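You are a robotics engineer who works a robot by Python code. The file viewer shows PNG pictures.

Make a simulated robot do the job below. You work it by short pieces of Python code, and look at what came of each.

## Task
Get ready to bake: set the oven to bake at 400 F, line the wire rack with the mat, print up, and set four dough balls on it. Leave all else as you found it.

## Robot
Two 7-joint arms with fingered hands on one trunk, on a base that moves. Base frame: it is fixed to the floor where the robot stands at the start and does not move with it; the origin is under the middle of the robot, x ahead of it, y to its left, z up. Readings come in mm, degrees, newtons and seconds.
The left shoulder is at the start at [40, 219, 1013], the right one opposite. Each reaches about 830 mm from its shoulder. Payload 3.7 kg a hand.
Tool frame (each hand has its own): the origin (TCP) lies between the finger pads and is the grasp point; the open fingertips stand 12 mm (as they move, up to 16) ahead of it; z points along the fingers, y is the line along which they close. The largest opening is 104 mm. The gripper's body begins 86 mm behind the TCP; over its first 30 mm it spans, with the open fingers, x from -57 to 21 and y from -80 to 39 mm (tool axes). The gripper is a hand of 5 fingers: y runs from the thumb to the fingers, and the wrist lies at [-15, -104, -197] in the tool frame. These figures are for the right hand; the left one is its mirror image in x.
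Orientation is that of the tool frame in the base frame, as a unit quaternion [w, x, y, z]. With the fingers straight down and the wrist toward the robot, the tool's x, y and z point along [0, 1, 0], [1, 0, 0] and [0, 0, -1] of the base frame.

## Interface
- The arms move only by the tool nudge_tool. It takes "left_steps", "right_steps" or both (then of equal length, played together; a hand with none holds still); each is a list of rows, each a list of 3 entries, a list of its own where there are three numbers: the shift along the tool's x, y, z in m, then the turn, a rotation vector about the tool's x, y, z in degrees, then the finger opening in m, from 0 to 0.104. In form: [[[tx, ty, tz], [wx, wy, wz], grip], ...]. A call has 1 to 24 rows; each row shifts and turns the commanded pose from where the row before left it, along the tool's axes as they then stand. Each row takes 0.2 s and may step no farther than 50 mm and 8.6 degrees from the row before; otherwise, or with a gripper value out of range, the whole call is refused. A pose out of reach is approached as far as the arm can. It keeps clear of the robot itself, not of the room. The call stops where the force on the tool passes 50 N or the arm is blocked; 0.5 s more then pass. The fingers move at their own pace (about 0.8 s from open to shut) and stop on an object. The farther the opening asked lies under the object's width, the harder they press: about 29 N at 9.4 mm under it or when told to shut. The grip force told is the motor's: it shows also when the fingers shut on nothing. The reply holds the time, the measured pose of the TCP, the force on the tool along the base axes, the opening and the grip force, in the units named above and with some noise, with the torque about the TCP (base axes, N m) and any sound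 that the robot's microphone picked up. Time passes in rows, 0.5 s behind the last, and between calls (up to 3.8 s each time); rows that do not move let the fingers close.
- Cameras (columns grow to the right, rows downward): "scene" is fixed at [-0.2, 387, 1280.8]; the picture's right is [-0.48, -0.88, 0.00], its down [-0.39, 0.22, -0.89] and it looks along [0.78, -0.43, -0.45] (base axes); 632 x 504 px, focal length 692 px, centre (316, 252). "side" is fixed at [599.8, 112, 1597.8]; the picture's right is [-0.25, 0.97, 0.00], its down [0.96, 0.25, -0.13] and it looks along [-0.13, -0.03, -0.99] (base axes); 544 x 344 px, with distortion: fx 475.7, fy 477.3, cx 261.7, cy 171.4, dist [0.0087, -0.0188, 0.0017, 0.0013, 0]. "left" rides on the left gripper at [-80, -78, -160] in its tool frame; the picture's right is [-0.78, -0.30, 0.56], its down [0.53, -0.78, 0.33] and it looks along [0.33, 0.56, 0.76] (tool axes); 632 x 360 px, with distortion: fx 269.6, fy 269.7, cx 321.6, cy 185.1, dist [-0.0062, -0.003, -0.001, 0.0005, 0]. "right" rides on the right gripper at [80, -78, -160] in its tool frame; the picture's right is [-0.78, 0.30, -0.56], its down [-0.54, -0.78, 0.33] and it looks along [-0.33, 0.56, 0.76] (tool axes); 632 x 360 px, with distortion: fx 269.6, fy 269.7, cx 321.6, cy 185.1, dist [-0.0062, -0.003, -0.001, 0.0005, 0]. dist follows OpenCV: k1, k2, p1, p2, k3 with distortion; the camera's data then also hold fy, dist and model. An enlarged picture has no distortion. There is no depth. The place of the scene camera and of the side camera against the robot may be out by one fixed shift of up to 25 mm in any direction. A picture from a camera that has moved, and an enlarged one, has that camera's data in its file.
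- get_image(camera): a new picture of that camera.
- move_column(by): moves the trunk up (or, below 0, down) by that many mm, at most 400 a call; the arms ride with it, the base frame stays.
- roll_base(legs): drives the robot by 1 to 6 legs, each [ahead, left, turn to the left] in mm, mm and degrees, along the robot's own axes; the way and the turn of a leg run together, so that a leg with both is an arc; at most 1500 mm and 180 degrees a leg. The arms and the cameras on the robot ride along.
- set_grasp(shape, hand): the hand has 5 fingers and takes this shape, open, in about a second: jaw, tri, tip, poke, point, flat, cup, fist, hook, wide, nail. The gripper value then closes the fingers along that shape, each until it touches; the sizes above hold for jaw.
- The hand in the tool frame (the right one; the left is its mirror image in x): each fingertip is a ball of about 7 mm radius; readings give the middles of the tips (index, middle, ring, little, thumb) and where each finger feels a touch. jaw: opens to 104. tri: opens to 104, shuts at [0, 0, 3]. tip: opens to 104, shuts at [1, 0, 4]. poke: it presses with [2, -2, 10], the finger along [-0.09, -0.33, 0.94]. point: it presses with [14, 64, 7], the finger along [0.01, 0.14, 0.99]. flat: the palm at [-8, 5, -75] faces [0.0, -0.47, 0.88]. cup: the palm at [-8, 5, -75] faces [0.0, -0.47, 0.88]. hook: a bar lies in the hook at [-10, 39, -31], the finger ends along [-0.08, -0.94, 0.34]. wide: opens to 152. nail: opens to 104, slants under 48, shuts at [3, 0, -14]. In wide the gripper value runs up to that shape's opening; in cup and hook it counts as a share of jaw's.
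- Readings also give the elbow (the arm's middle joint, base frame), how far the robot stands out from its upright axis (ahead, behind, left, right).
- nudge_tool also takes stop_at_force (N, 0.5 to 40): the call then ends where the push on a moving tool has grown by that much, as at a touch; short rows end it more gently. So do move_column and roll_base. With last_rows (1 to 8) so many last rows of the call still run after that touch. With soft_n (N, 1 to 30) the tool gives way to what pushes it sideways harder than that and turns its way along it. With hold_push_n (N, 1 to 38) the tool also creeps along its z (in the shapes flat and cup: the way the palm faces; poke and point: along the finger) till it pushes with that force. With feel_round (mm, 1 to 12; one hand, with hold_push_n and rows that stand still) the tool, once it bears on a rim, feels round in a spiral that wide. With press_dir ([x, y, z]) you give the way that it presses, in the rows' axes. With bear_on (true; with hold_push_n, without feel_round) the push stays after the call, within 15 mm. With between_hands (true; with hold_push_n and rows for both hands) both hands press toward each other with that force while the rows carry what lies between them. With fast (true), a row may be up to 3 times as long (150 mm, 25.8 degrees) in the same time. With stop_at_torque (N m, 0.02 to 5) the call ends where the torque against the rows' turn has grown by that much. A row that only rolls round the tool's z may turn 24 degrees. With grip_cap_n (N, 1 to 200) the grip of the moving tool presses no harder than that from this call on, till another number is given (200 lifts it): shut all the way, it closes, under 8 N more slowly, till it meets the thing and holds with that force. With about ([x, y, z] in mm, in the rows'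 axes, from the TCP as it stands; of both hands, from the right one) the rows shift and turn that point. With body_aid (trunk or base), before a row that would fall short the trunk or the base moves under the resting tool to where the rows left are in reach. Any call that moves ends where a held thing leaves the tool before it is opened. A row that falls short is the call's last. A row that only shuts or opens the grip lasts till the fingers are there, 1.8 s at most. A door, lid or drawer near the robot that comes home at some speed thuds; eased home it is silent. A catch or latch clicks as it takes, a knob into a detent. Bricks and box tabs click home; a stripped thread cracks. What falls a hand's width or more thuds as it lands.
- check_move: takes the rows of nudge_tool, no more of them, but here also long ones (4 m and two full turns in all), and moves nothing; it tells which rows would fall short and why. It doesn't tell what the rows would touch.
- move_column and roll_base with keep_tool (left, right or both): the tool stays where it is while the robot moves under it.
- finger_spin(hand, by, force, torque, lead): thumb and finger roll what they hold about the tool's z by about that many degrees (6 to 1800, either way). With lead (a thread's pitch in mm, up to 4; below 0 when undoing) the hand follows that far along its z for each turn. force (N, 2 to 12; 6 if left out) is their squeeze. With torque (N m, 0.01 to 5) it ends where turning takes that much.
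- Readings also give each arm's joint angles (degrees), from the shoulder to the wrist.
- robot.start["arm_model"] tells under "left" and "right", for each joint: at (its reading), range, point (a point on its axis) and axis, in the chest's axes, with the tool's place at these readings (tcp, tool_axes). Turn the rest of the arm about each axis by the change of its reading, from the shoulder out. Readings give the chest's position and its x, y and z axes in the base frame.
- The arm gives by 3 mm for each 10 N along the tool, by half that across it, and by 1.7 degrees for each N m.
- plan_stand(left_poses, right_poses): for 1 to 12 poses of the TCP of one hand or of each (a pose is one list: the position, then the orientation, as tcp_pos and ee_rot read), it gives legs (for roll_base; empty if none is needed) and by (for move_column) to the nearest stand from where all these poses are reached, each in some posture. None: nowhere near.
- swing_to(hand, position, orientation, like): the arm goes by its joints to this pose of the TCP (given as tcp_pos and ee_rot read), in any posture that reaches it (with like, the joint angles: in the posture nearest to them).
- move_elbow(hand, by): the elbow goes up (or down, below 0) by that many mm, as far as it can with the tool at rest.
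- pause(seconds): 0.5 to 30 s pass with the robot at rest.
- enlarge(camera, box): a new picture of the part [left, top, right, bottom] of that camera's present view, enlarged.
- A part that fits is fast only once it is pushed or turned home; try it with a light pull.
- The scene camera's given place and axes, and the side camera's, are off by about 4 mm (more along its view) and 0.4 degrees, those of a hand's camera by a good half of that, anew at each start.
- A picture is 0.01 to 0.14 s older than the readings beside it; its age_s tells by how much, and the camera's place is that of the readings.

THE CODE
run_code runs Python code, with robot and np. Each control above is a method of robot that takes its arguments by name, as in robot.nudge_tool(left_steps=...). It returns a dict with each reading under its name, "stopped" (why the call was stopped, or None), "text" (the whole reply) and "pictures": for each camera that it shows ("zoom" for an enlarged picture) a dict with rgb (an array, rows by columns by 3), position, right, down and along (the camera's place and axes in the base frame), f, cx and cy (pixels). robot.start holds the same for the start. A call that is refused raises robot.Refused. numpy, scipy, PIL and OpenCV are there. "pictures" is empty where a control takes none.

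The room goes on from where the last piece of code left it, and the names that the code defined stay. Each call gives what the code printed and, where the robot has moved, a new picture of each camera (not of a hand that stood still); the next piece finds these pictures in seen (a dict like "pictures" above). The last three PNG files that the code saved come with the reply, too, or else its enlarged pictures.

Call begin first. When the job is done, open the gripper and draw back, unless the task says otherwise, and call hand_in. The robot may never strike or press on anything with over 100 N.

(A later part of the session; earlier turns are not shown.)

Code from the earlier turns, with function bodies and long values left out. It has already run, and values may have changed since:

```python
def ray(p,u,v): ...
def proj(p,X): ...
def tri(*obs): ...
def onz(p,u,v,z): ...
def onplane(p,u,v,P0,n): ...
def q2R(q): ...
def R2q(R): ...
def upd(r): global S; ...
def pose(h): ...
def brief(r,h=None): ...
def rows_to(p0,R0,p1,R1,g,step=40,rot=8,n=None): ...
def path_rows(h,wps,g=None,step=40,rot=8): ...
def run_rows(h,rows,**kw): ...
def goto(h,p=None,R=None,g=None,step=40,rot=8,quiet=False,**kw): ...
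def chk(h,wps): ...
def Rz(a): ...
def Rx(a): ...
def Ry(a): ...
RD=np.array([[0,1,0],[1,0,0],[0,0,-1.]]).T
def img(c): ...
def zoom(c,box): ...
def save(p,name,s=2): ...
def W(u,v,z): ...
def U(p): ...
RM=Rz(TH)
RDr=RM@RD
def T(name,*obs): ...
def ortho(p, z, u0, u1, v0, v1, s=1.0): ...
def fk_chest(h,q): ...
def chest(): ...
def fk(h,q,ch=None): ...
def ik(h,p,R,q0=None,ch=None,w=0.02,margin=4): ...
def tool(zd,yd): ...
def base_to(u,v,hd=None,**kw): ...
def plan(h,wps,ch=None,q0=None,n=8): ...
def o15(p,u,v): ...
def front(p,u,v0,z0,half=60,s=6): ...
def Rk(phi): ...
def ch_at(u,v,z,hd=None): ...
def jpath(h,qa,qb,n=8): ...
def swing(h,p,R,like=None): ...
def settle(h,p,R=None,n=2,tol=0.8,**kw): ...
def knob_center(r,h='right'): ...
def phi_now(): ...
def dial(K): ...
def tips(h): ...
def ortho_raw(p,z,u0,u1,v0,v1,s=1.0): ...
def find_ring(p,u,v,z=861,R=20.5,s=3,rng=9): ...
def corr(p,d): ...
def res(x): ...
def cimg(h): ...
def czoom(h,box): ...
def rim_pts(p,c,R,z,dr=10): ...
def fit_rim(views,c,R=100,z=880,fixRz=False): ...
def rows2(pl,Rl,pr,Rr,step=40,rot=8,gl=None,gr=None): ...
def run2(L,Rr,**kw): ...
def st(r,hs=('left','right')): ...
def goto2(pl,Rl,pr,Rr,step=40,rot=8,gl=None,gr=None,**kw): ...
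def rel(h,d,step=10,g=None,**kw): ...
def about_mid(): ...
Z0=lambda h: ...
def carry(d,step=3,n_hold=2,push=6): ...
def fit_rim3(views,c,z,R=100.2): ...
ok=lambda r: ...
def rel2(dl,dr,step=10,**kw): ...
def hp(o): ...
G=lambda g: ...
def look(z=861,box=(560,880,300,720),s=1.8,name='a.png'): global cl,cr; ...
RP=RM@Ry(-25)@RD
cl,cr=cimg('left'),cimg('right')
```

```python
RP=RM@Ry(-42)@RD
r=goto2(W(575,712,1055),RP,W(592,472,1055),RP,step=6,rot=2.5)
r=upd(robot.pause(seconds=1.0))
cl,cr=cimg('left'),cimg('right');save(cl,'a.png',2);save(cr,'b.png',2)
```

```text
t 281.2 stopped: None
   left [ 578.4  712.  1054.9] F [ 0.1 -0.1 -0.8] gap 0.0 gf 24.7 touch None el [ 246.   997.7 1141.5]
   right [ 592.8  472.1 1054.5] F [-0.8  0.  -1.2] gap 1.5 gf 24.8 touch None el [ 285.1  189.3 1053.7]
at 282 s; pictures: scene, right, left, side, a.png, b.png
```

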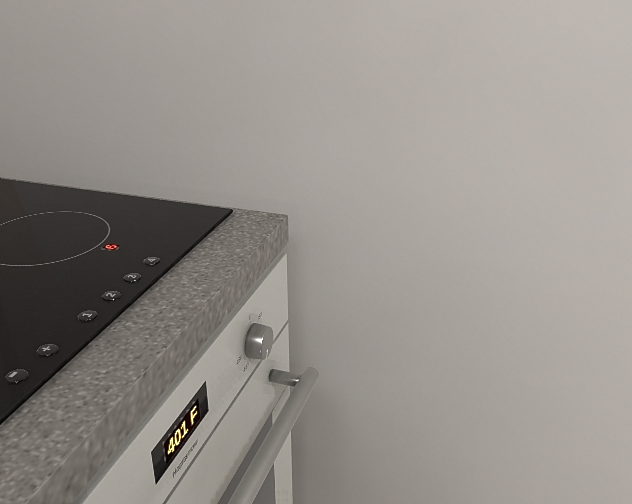

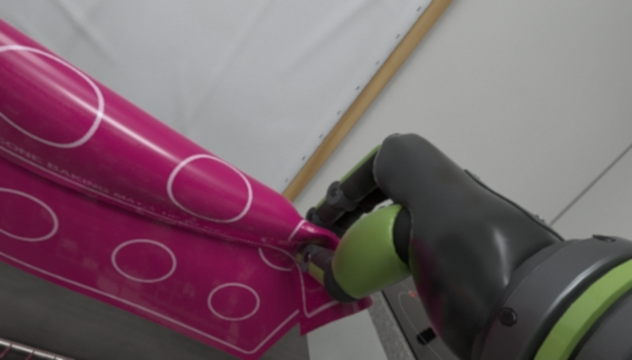

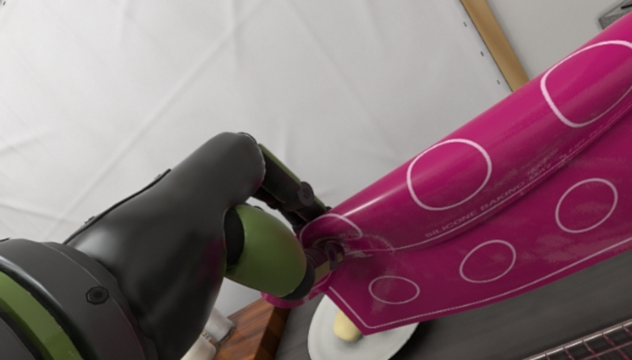

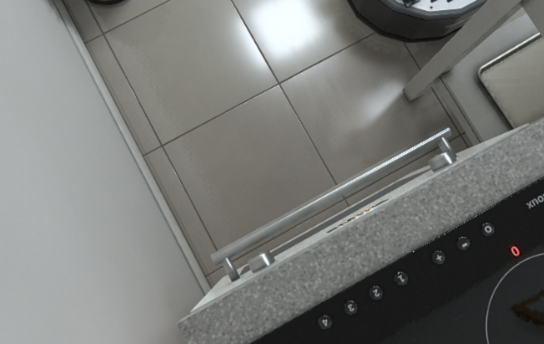

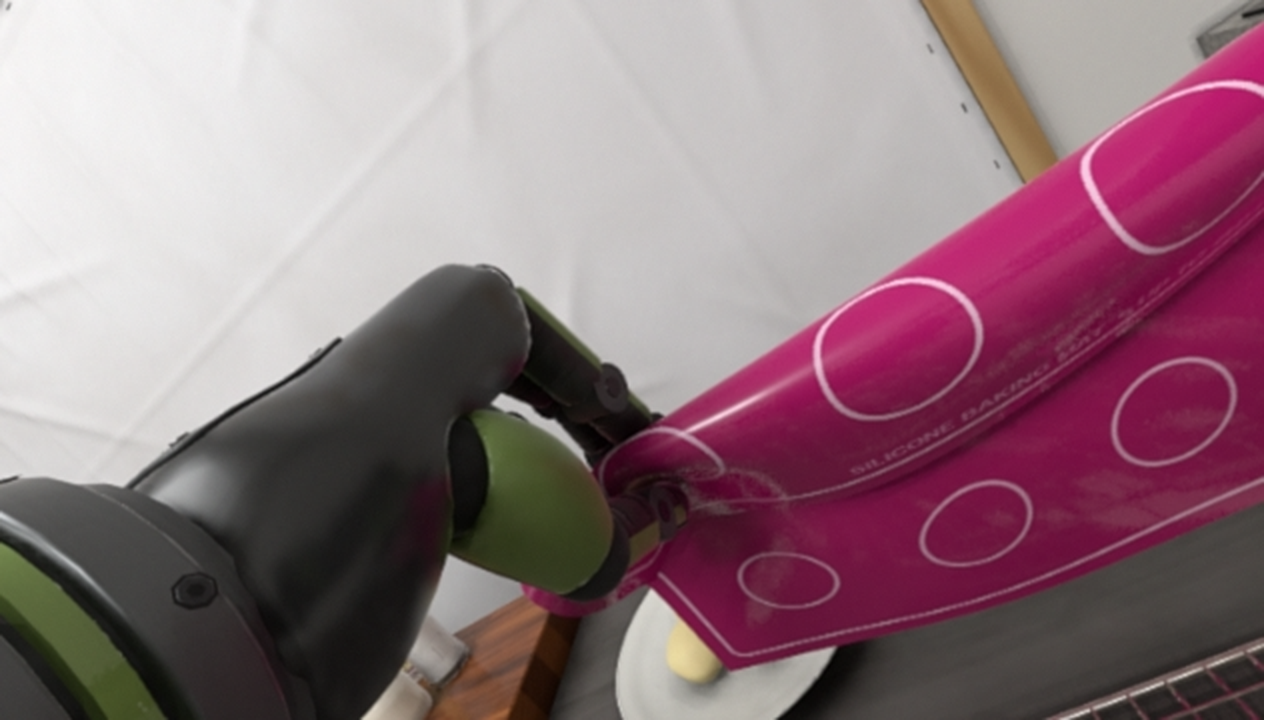

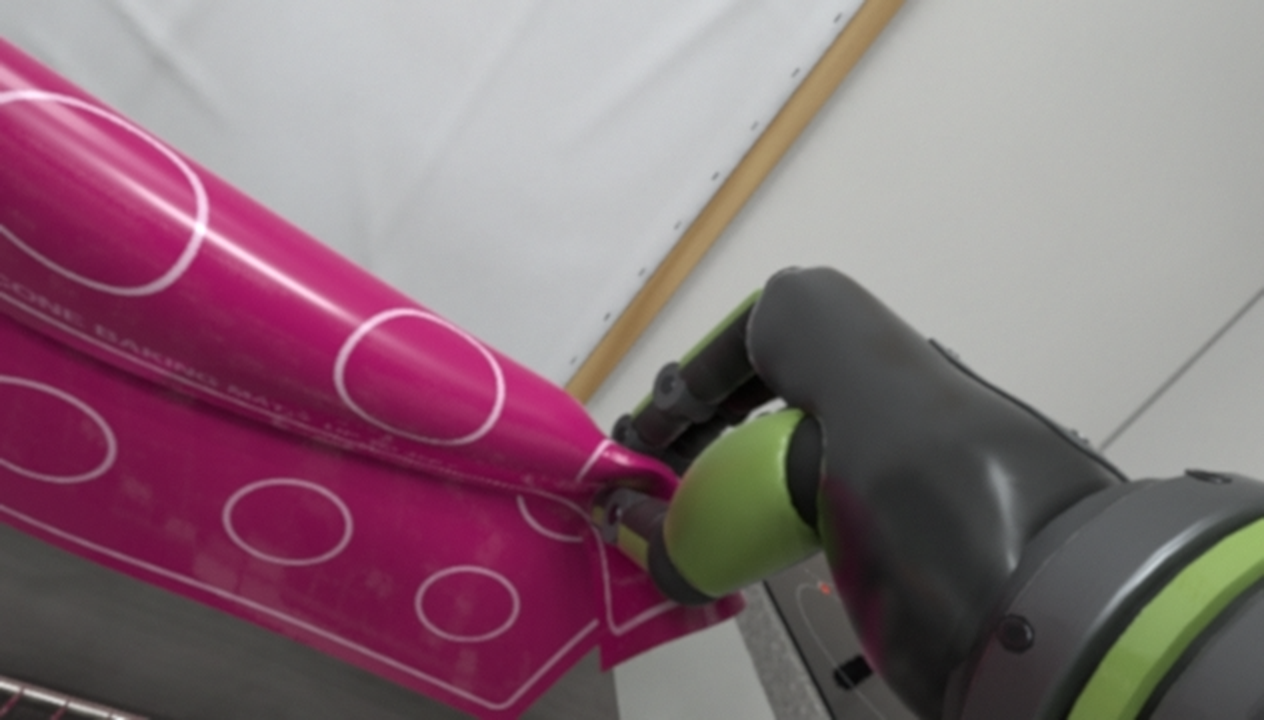

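```python
T('ring2',(cl,488,261.5),(cr,17,215))
T('ring3',(cl,587,206),(cr,143.5,260.5))
for z in(915,930,945): print(z,U(onz(cl,367,334.5,z)),U(onz(cr,250,362,z)),U(onz(cl,520,293,z)),U(onz(cr,40,279,z)))
```

```text
ring2 [592.9 630.4 962.9] [1.8, 1.8]
ring3 [603.6 556.8 961.3] [1.5, 1.5]
915 [627.3 771.2 915. ] [595.4 436.4 915. ] [604.8 623.9 915. ] [598.1 605.3 915. ]
930 [611.7 761.1 930. ] [582.6 444.9 930. ] [590.8 624.5 930. ] [585.1 601.4 930. ]
945 [596.1 750.9 945. ] [569.9 453.3 945. ] [576.9 624.9 945. ] [572.2 597.5 945. ]
at 282 s; pictures: none, as the robot has not moved
```

```python
r=goto2(W(568,712,1035),RP,W(584,472,1035),RP,step=6)
r=goto2(W(525,712,1015),RP,W(541,472,1015),RP,step=8)
r=goto2(W(495,712,990),RP,W(511,472,990),RP,step=6)
look(z=881,box=(380,700,340,840),s=1.5)
```

```text
t 283.6 stopped: None
   left [ 567.5  712.3 1035.8] F [-0.2  0.4 -0.9] gap 0.0 gf 25.5 touch None el [ 246.2  996.7 1129.8]
   right [ 583.9  470.9 1037. ] F [-0.9  0.7  0.2] gap 1.5 gf 24.9 touch None el [ 279.4  188.9 1042.5]
t 285.4 stopped: None
   left [ 525.1  713.4 1014.2] F [-0.6 -0.  -0.9] gap 0.0 gf 24.7 touch None el [ 235.1 1011.4 1121. ]
   right [ 540.6  471.8 1012.9] F [ 0.3  1.2 -0.4] gap 1.5 gf 24.8 touch None el [ 267.8  175.3 1026.7]
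t 287.3 stopped: None
   left [495.1 710.3 991. ] F [-0.7  0.5  0.1] gap 0.0 gf 24.9 touch None el [ 232.8 1010.5 1101.2]
   right [510.8 472.6 990.4] F [ 0.4 -0.3 -0.3] gap 1.5 gf 25.0 touch None el [ 261.5  174.3 1005.3]
at 287 s; pictures: scene, right, left, side, a.png
```

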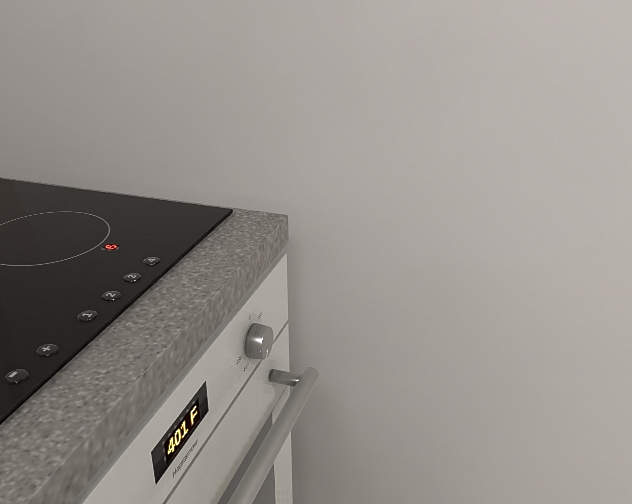

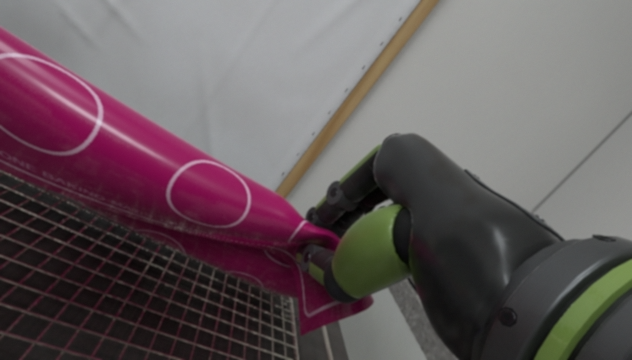

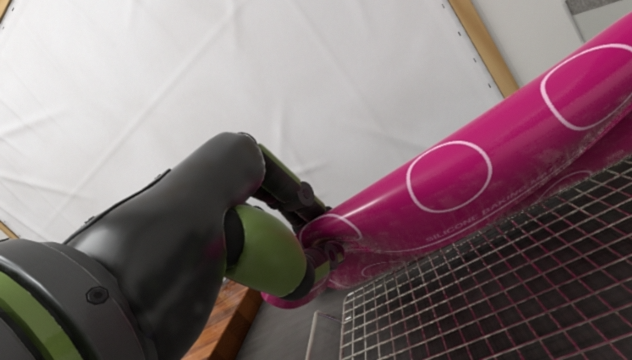

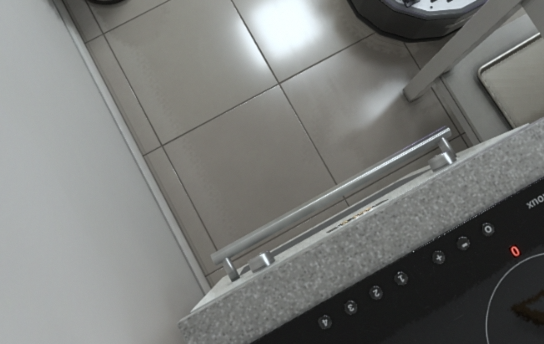

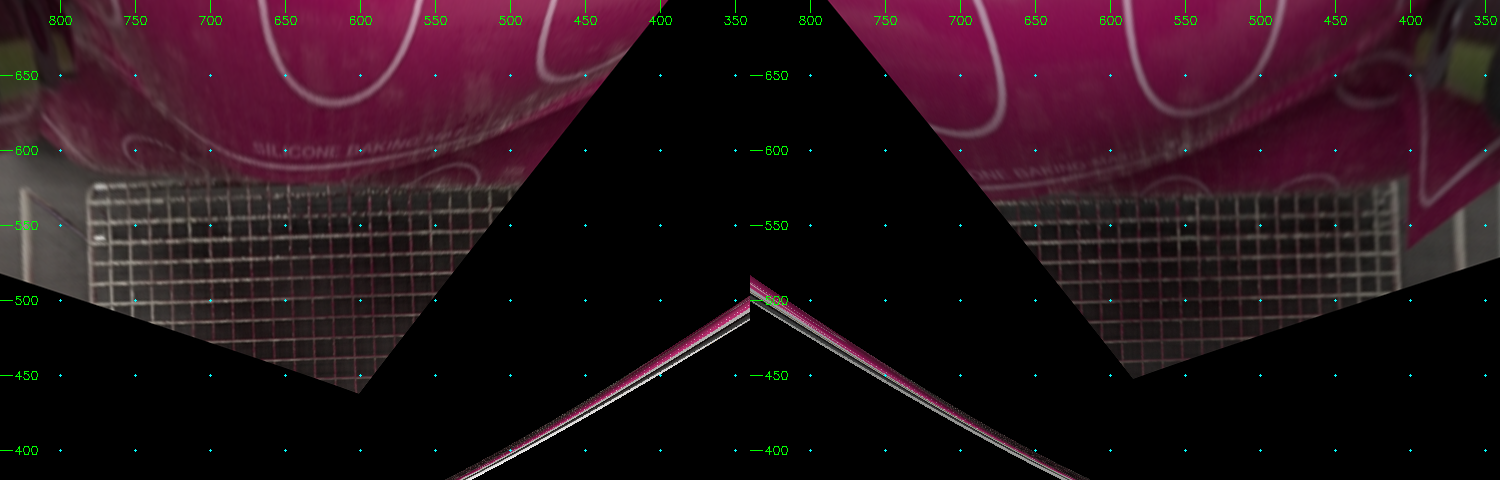

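```python
RP=RM@Ry(-20)@RD
r=goto2(W(465,712,965),RP,W(479,472,965),RP,step=5,rot=3)
r=goto2(W(440,712,940),RDr,W(452,472,940),RDr,step=5,rot=3)
look(z=882,box=(330,660,340,840),s=1.5)
print(tips('left')[[0,1,4]],tips('right')[[0,1,4]])
```

```text
t 289.7 stopped: None
   left [463.8 713.1 965.5] F [ 1.   0.  -0.2] gap 0.0 gf 24.9 touch None el [ 229.4 1014.9 1126.6]
   right [478.4 471.5 966.4] F [ 0.7 -0.1  0. ] gap 1.5 gf 24.9 touch None el [ 273.8  181.  1019. ]
t 291.8 stopped: None
   left [440.8 710.5 938.9] F [ 0.3 -0.1 -0.7] gap 0.0 gf 25.0 touch None el [ 241.1 1002.6 1132.5]
   right [453.3 473.3 938.9] F [ 0.2 -0.2 -0.1] gap 1.5 gf 24.8 touch None el [ 280.2  193.3 1022.2]
[[438.7 702.1 937.5]
 [436.1 720.  937.5]
 [425.5 709.1 936.9]] [[448.9 479.9 937.9]
 [444.2 463.9 939.8]
 [436.6 475.6 938. ]]
at 292 s; pictures: scene, right, left, side, a.png
```

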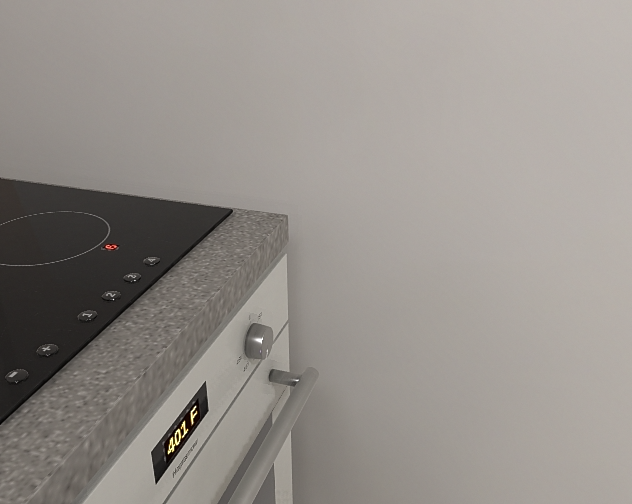

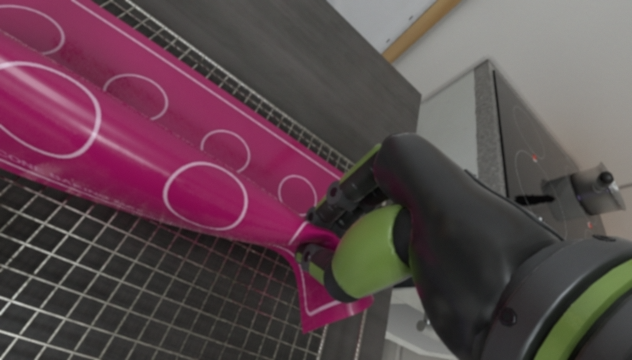

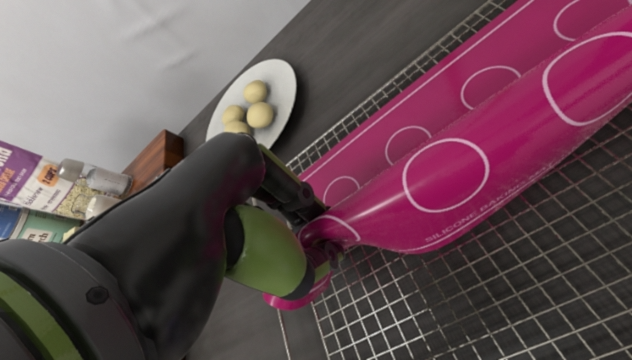

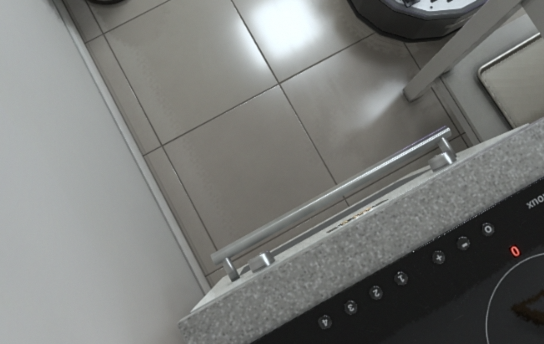

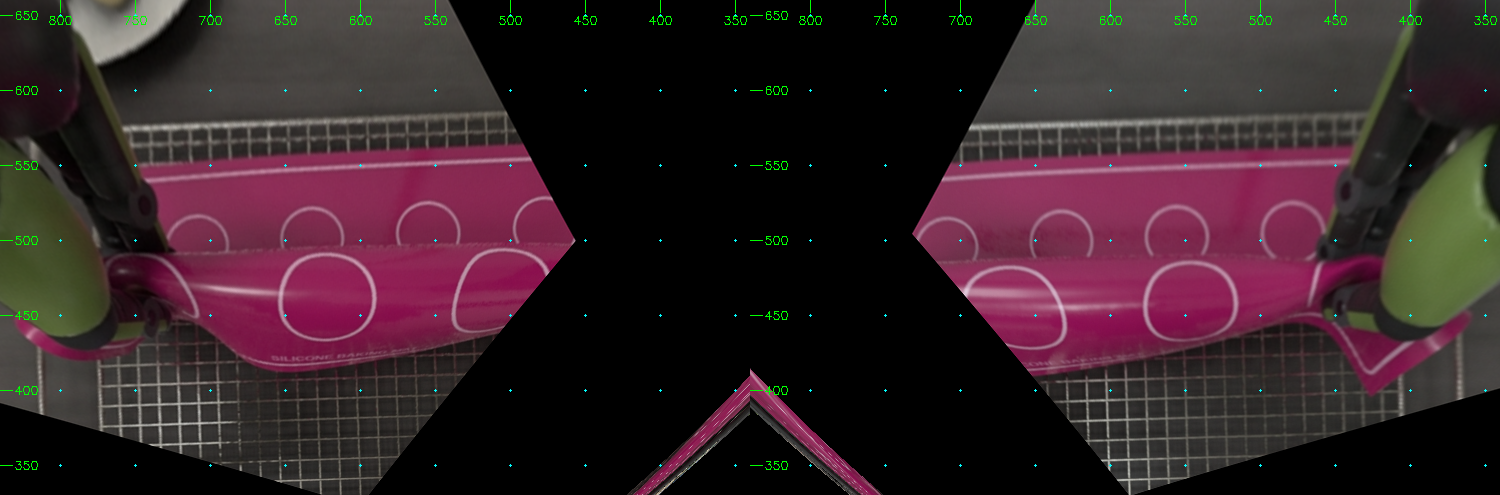

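```python
RP=RM@Ry(14)@RD
r=goto2(W(425,711,932),RP,W(437,472,932),RP,step=4,rot=2.5)
r=goto2(W(432,711,908),RP,W(444,472,908),RP,step=3)
look(z=882,box=(300,630,340,840),s=1.5)
print(tips('left')[[0,1,4]],tips('right')[[0,1,4]])
```

```text
t 293.5 stopped: None
   left [425.3 712.1 930.8] F [-0.5 -0.7 -0.8] gap 0.0 gf 24.9 touch None el [ 248.6  995.8 1135.6]
   right [437.1 471.8 932.1] F [ 0.2  0.2 -0.2] gap 1.5 gf 24.9 touch None el [ 288.5  197.4 1047. ]
t 295.6 stopped: None
   left [431.3 712.8 909.3] F [-0.8 -0.   1. ] gap 0.0 gf 25.5 touch None el [ 250.9  989.8 1123.5]
   right [442.6 471.7 907.6] F [ 0.4 -0.2  0.6] gap 1.5 gf 25.0 touch None el [ 286.6  194.5 1040.8]
[[428.9 704.3 908.4]
 [426.3 722.1 909.1]
 [416.  711.2 911.2]] [[438.2 478.9 907.4]
 [434.  462.4 910.7]
 [425.7 474.7 910.5]]
at 296 s; pictures: scene, right, left, side, a.png
```

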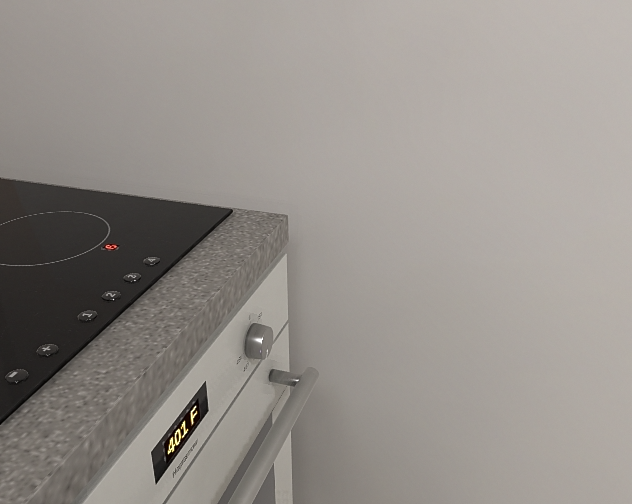

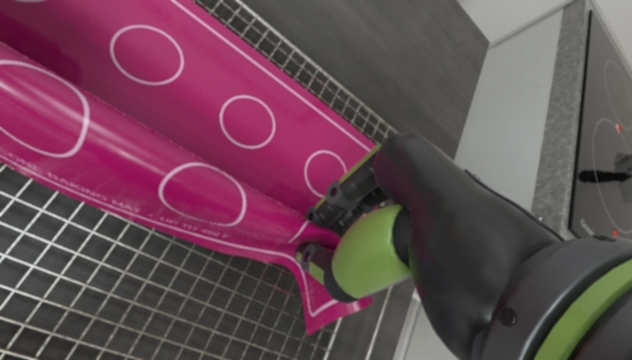

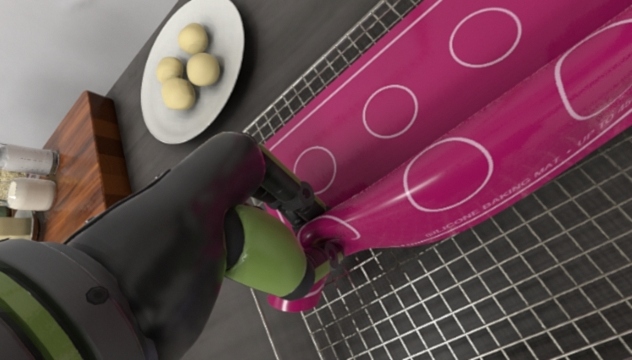

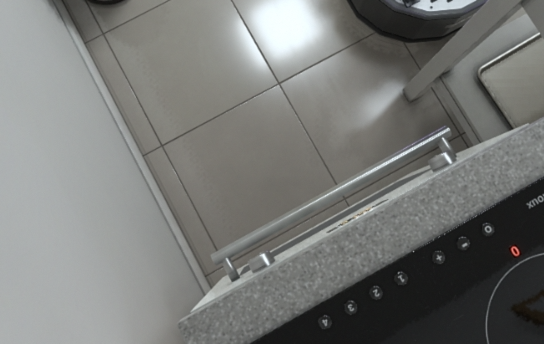

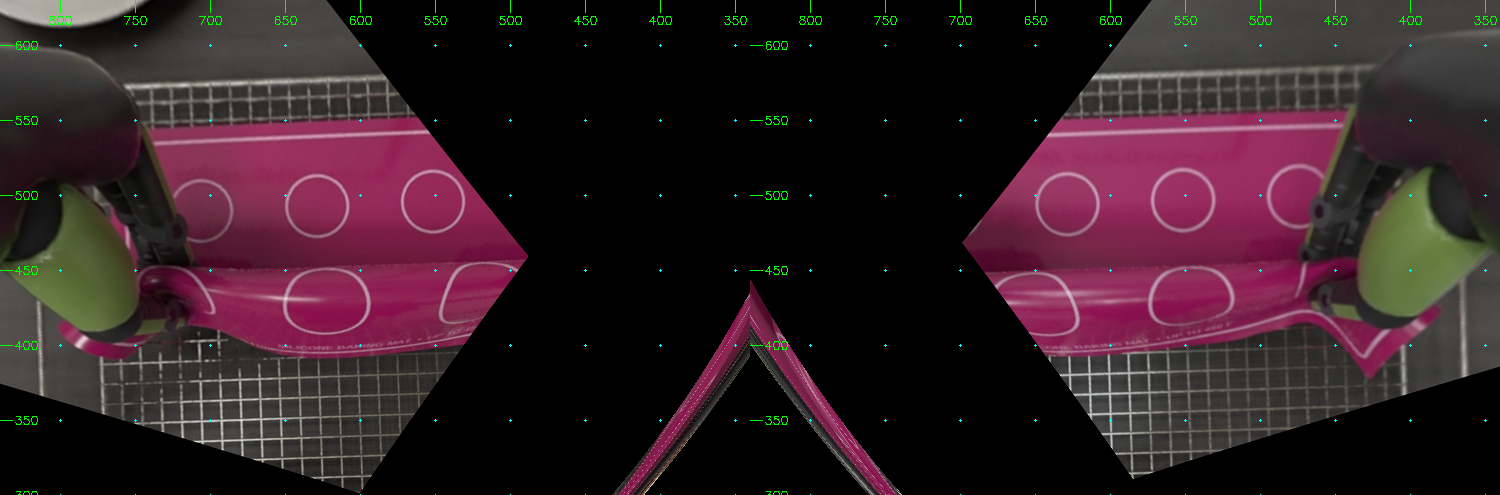

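```python
RP=RM@Ry(8)@RD
r=goto2(W(444,711,897),RP,W(455,472,897),RP,step=2.5,rot=2)
look(z=882,box=(300,630,340,840),s=1.5)
print(tips('left')[[0,1,4]],tips('right')[[0,1,4]])
```

```text
t 297.6 stopped: None
   left [442.1 709.  898. ] F [ 0.2 -0.8  3.6] gap 0.0 gf 25.5 touch None el [ 248.3  995.3 1121. ]
   right [456.  469.5 898.1] F [-0.3 -0.5  2.4] gap 1.5 gf 25.0 touch None el [ 280.9  189.2 1033.2]
[[439.9 700.5 896.9]
 [437.3 718.4 897.3]
 [426.7 707.5 898.3]] [[451.6 476.6 897.4]
 [447.2 460.1 900.3]
 [438.4 471.9 898.9]]
at 298 s; pictures: scene, right, left, side, a.png
```

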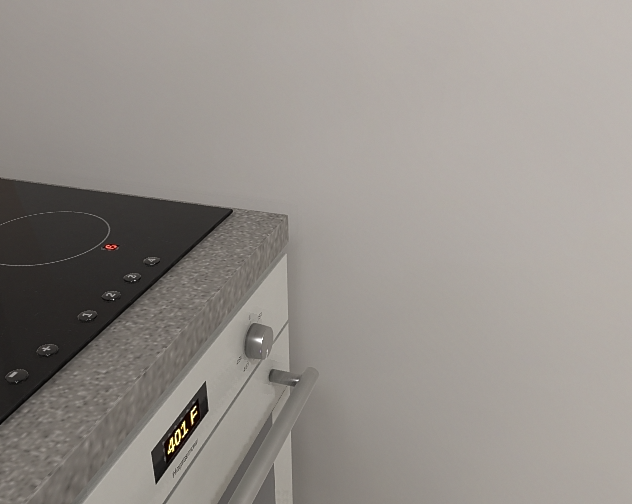

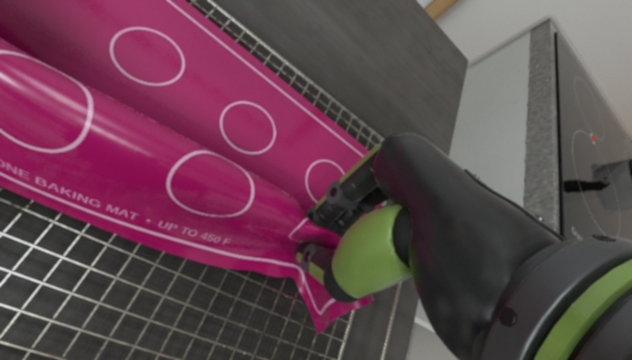

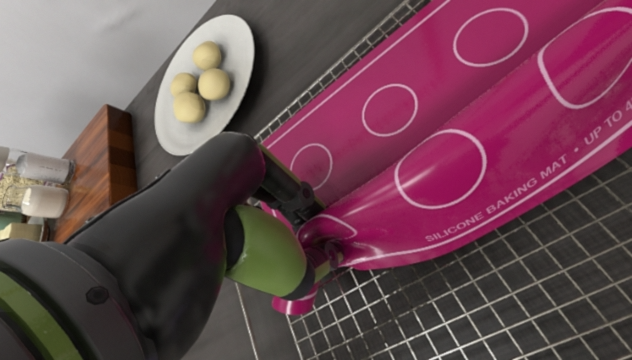

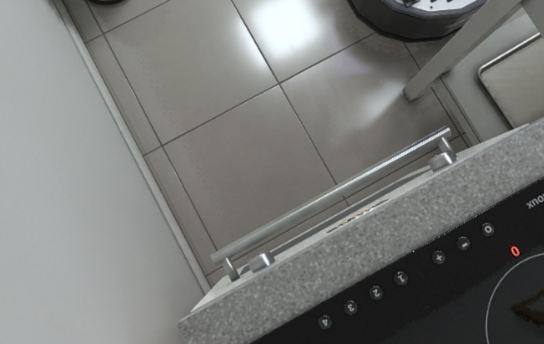

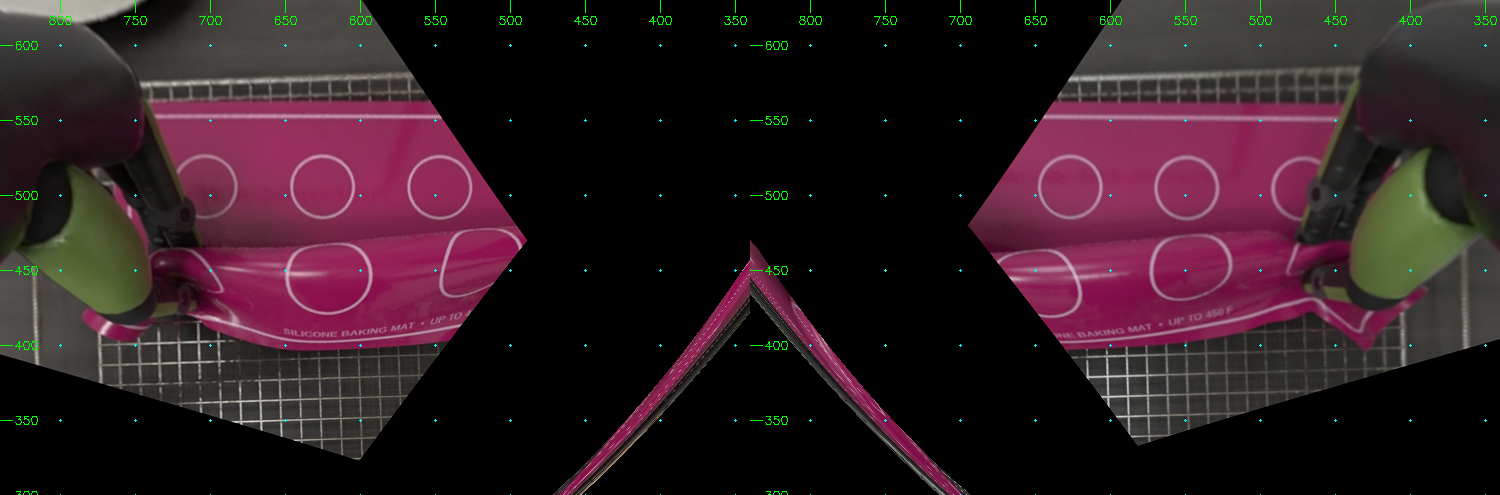

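```python
L,Rr=rows2(W(400,711,896),RDr,W(412,471,896),RDr,step=4.5,rot=1)
n=len(L)
for i in range(n):
    g=0.09*(i+1)/n;L[i][2]=g;Rr[i][2]=g
r=run2(L+[G(0.09)]*3,Rr+[G(0.09)]*3);st(r)
print(tips('left')[[0,1,4]],tips('right')[[0,1,4]])
look(z=882,box=(280,610,340,840),s=1.5)
```

```text
t 300.7 stopped: None
   left [402.3 711.6 895. ] F [0.6 0.2 3. ] gap 90.1 gf 1.9 touch [None, None, None, None, [-0.2, -46.9, 12.0]] el [ 232.3 1013.7 1113.8]
   right [412.8 472.8 895.8] F [-0.1 -0.  -0.1] gap 91.1 gf 0.1 touch None el [ 268.3  178.  1018.8]
[[450.2 702.1 890.1]
 [452.2 720.7 890.9]
 [355.4 712.3 889.7]] [[464.4 481.4 891.8]
 [464.8 463.5 891.7]
 [360.  473.7 892.3]]
at 301 s; pictures: scene, right, left, side, a.png
```

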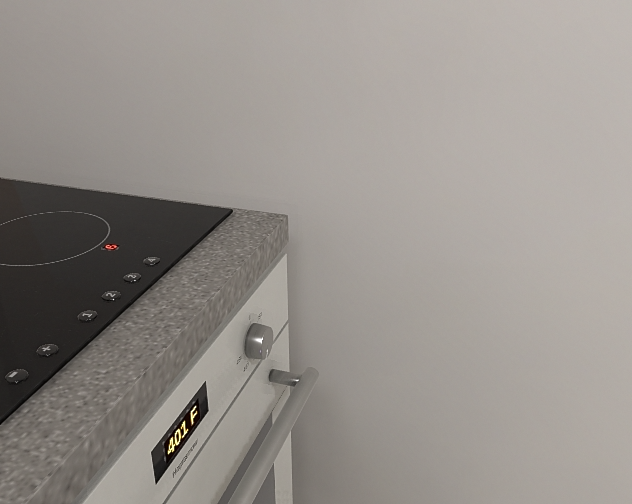

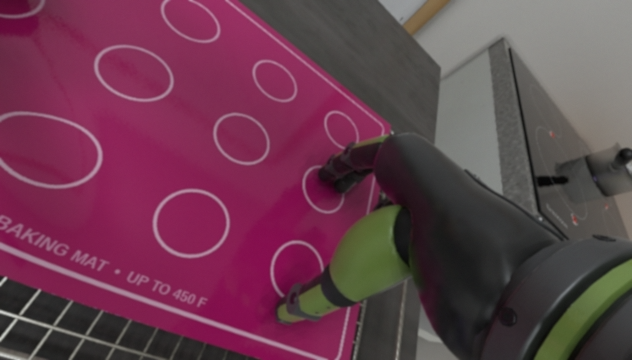

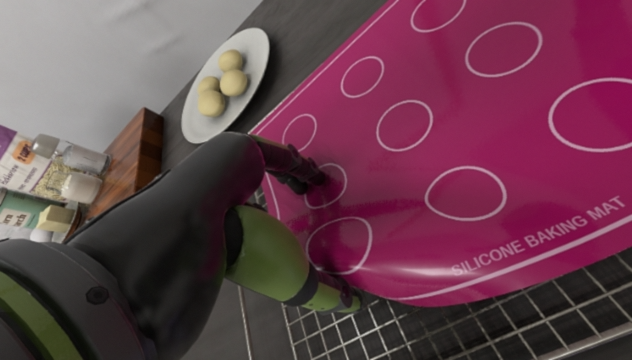

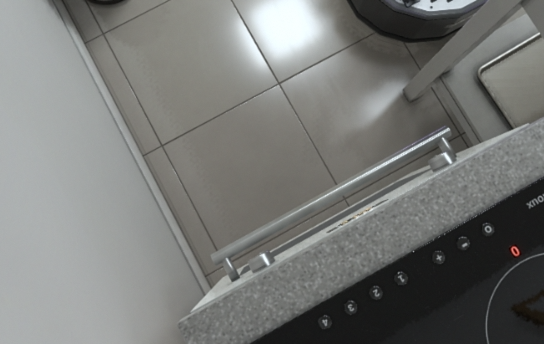

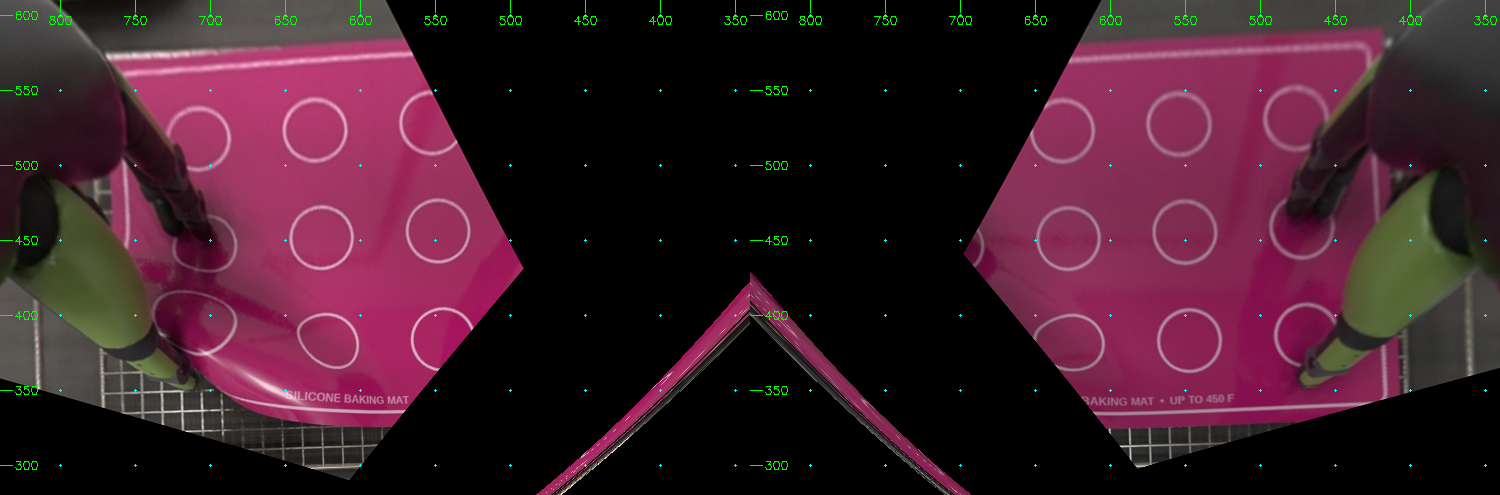

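```python
r=rel2((-2,0,12),(0,0,12),step=3)
r=rel2((-8,0,40),(0,0,40),step=8)
r=goto2(W(400,790,1040),RDr,W(400,400,1040),RDr)
look(z=882,box=(270,620,340,840),s=1.5)
```

```text
t 302.4 stopped: None
   left [400.4 711.3 906.9] F [-0.   0.3  0.1] gap 92.7 gf 0.0 touch None el [ 233.  1013.5 1118.9]
   right [411.6 473.4 908.5] F [ 0.4 -0.3 -0.8] gap 91.1 gf 0.0 touch None el [ 271.5  178.4 1025.7]
t 304.1 stopped: None
   left [392.8 712.3 946.3] F [ 0.4 -0.3 -1.1] gap 92.7 gf 0.2 touch None el [ 226.2 1014.  1139.2]
   right [410.5 472.6 946.5] F [-1.  -1.   0.4] gap 91.1 gf 0.0 touch None el [ 280.4  175.8 1058.1]
t 305.7 stopped: None
   left [ 398.8  790.  1038.5] F [0.5 0.2 1.2] gap 92.7 gf 0.1 touch None el [ 159.5 1056.  1165.3]
   right [ 402.2  399.8 1042.4] F [0.2 0.1 1.2] gap 91.1 gf 0.1 touch None el [ 238.   123.4 1121.3]
at 306 s; pictures: scene, right, left, side, a.png
```

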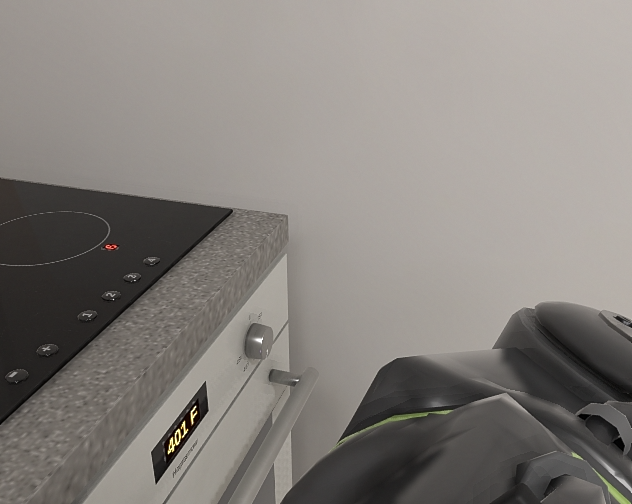

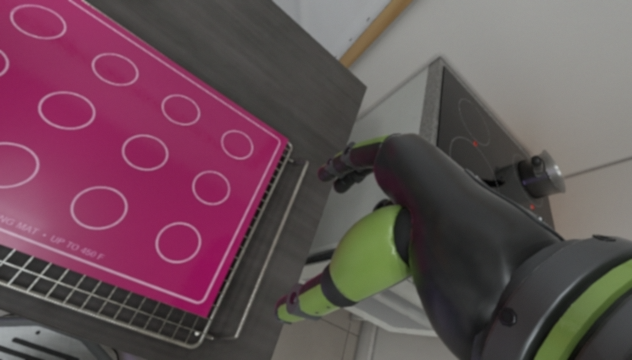

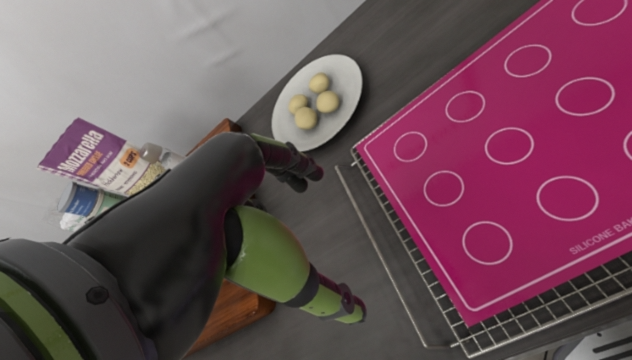

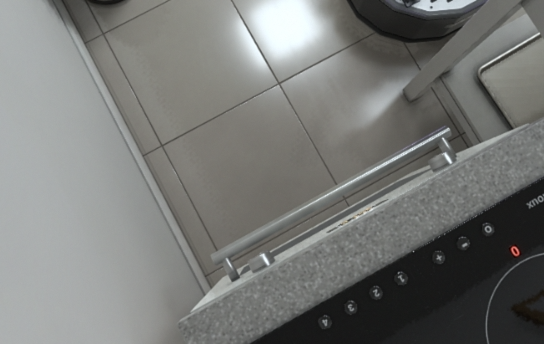

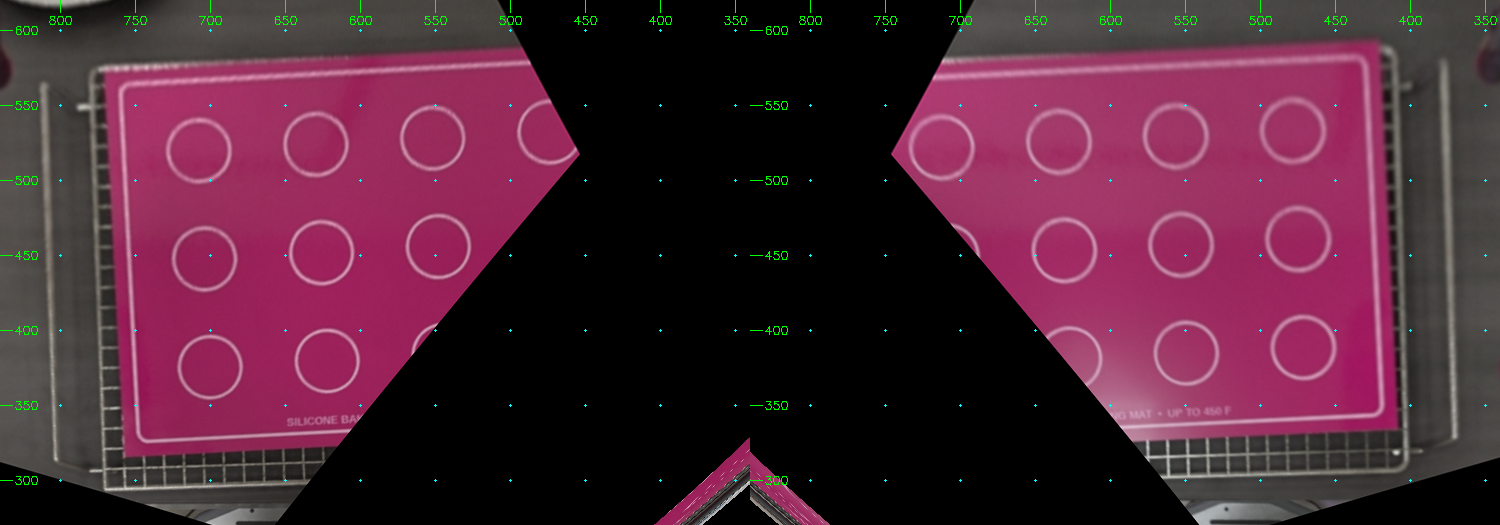

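```python
r=goto2(W(440,715,930),RDr,W(450,470,930),RDr,gl=0.05,gr=0.05)
r=goto2(W(440,715,901),RDr,W(450,470,901),RDr,step=10)
for h in('left','right'):
    r=rel(h,(0,0,-12),step=1.2,stop_at_force=1.5);st(r,[h]);print(tips(h)[[0,1,4]])
r=run2([G(0.05)]*4,[G(0.05)]*4,hold_push_n=2);st(r)
r=rel2((-9,0,0),(-16,0,0),step=2,hold_push_n=2)
r=rel2((0,0,12),(0,0,12),step=4)
r=goto2(W(400,790,1040),RDr,W(400,400,1040),RDr)
look(z=883,box=(270,620,340,840),s=1.5)
```

```text
t 307.5 stopped: None
   left [441.4 712.8 929.4] F [0.2 0.2 0.3] gap 49.3 gf 0.0 touch None el [ 239.9 1003.6 1133.5]
   right [450.1 470.2 928. ] F [ 0.3  0.7 -0.1] gap 49.9 gf 0.0 touch None el [ 276.8  175.7 1062. ]
t 309.1 stopped: None
   left [438.2 717.3 901.5] F [ 0.  -0.4  0.4] gap 49.6 gf 0.1 touch None el [ 235.1 1006.8 1120.6]
   right [450.8 469.1 900.2] F [-0.5 -0.9  0.2] gap 49.9 gf 0.1 touch None el [ 272.2  172.2 1047.9]
t 311.3 stopped: stopped in row 8 (left hand): the force on the tool changed by as much as was asked; the commanded pose now lies on the row's line, as far along as the tool got
   left [438.5 716.9 896.4] F [ 0.3 -0.6  0. ] gap 50.0 gf 0.0 touch None el [ 237.4 1009.3 1114.9]
[[470.3 707.5 892.4]
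 [470.9 725.8 891.6]
 [405.4 716.7 893.3]]
t 313.1 stopped: stopped in row 6 (right hand): the force on the tool changed by as much as was asked; the commanded pose now lies on the row's line, as far along as the tool got
   right [451.  468.9 895.3] F [-0.5  0.1  0.1] gap 50.0 gf 0.0 touch None el [ 274.5  174.2 1044.1]
[[482.9 476.8 890.6]
 [483.3 459.7 891.6]
 [417.4 469.2 891.6]]
t 314.0 stopped: None
   left [438.4 716.9 896.2] F [0.2 0.1 1.2] gap 50.0 gf 0.1 touch None el [ 238.2 1006.7 1115.4]
   right [451.  468.8 895.2] F [ 0.2 -0.3  1.7] gap 50.0 gf 0.1 touch None el [ 273.2  174.6 1046.7]
t 316.3 stopped: None
   left [429.  718.7 896.7] F [ 0.4  0.3 -0.5] gap 50.0 gf 0.2 touch None el [ 234.8 1009.  1114.3]
   right [434.3 468.3 895. ] F [0.6 0.5 3.1] gap 50.0 gf 0.1 touch None el [ 272.3  172.  1043.1]
t 317.4 stopped: None
   left [431.1 717.  907.5] F [ 0.1  0.  -0.6] gap 49.7 gf 0.0 touch None el [ 235.2 1011.9 1119.7]
   right [433.6 467.5 905.7] F [ 0.7  0.4 -0.1] gap 49.9 gf 0.1 touch None el [ 271.7  172.8 1046.5]
t 318.6 stopped: None
   left [ 396.1  789.2 1039.8] F [ 0.7 -0.1  0.3] gap 49.7 gf 0.1 touch None el [ 165.2 1056.3 1164.6]
   right [ 397.1  400.6 1042. ] F [-0.3 -0.2  0.9] gap 50.0 gf 0.1 touch None el [ 238.   118.7 1130.6]
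at 319 s; pictures: scene, right, left, side, a.png
```

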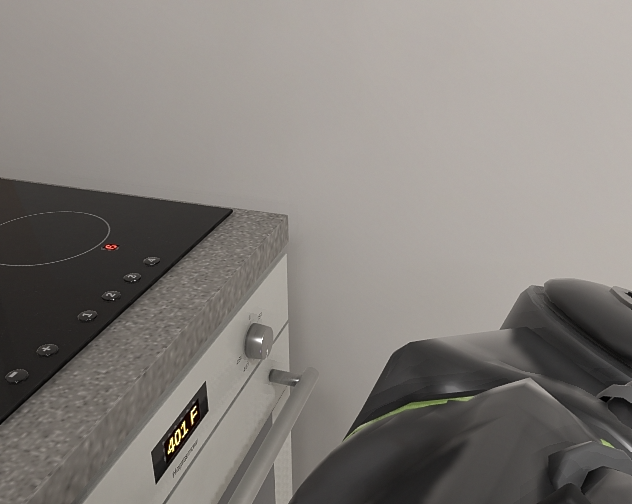

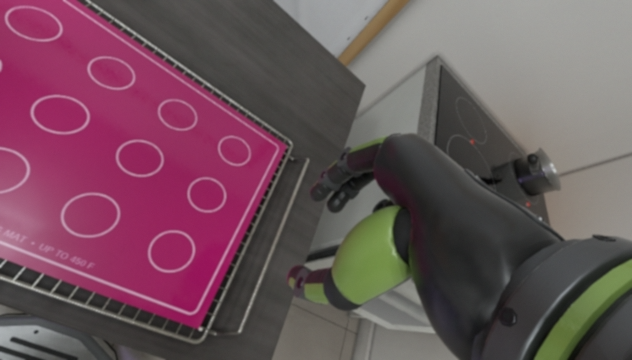

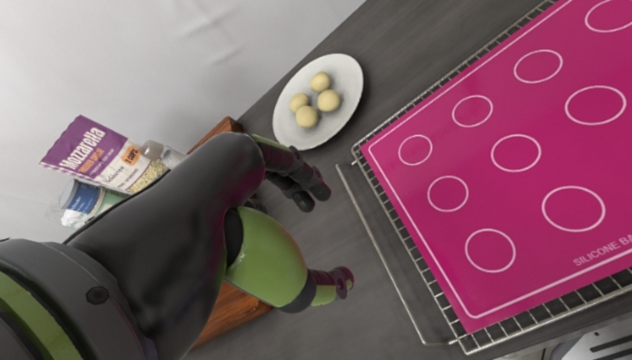

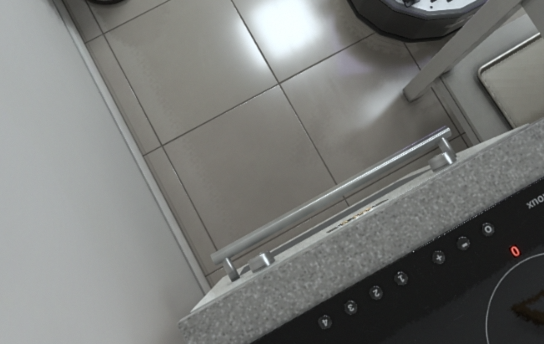

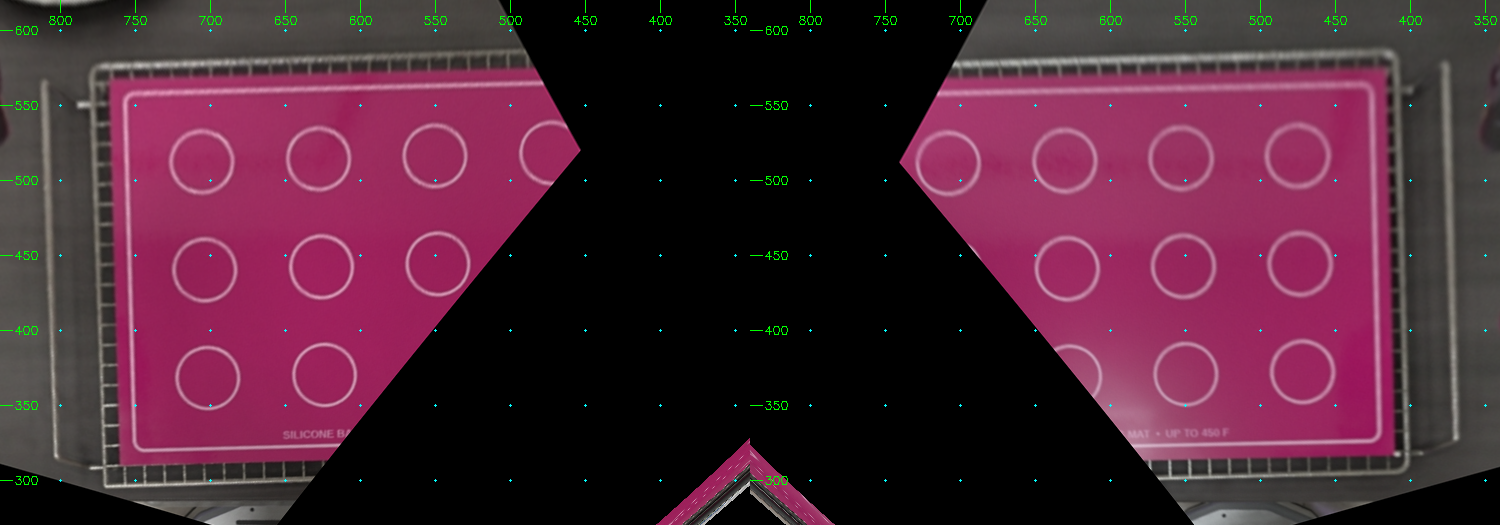

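```python
r=goto2(W(480,800,1040),RDr,W(400,300,1060),RDr,gl=0.06,gr=0.06)
r=base_to(30,640,stop_at_force=15)
BV=[]
for p,a in(((620,870,1000),0),((700,880,990),-20),((690,850,990),-60),((690,830,960),-30)):
    r=goto('left',W(*p),RM@Rz(a)@RD,quiet=True);st(r,['left']);c=cimg('left');q=proj(c,W(718,802,880))[0]
    BV.append(czoom('left',[max(0,q[0]-90),max(0,q[1]-75),min(632,q[0]+90),min(360,q[1]+75)]))
save(np.hstack([ortho(p,880,640,800,720,880,2.4) for p in BV]),'a.png',1)
```

```text
t 319.8 stopped: None
   left [ 483.   799.1 1039.4] F [0.8 0.1 0.1] gap 58.2 gf 0.0 touch None el [ 199.6 1034.6 1156.7]
   right [ 402.2  301.4 1058.6] F [ 0.7 -0.3 -0.6] gap 58.2 gf 0.1 touch None el [ 165.4   65.9 1115.2]
base [ 29.6 638.7   0. ] 42.9 None
t 323.7 stopped: None
   left [ 620.3  871.8 1000. ] F [ 0.2 -0.8  0.8] gap 58.2 gf 0.1 touch None el [ 299.4 1076.4 1140.3]
t 325.4 stopped: None
   left [699.7 880.4 990. ] F [-0.1 -0.2 -0.5] gap 58.2 gf 0.1 touch None el [ 336.4 1029.4 1129.3]
t 327.2 stopped: None
   left [690.9 847.9 989.4] F [-0.6 -0.4  0.4] gap 58.2 gf 0.1 touch None el [ 364.6  976.  1123.1]
t 328.3 stopped: None
   left [690.6 831.2 961. ] F [ 0.9 -0.7 -0.2] gap 58.2 gf 0.0 touch None el [ 340.6 1022.7 1113.4]
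at 328 s; pictures: scene, right, left, side, a.png
```

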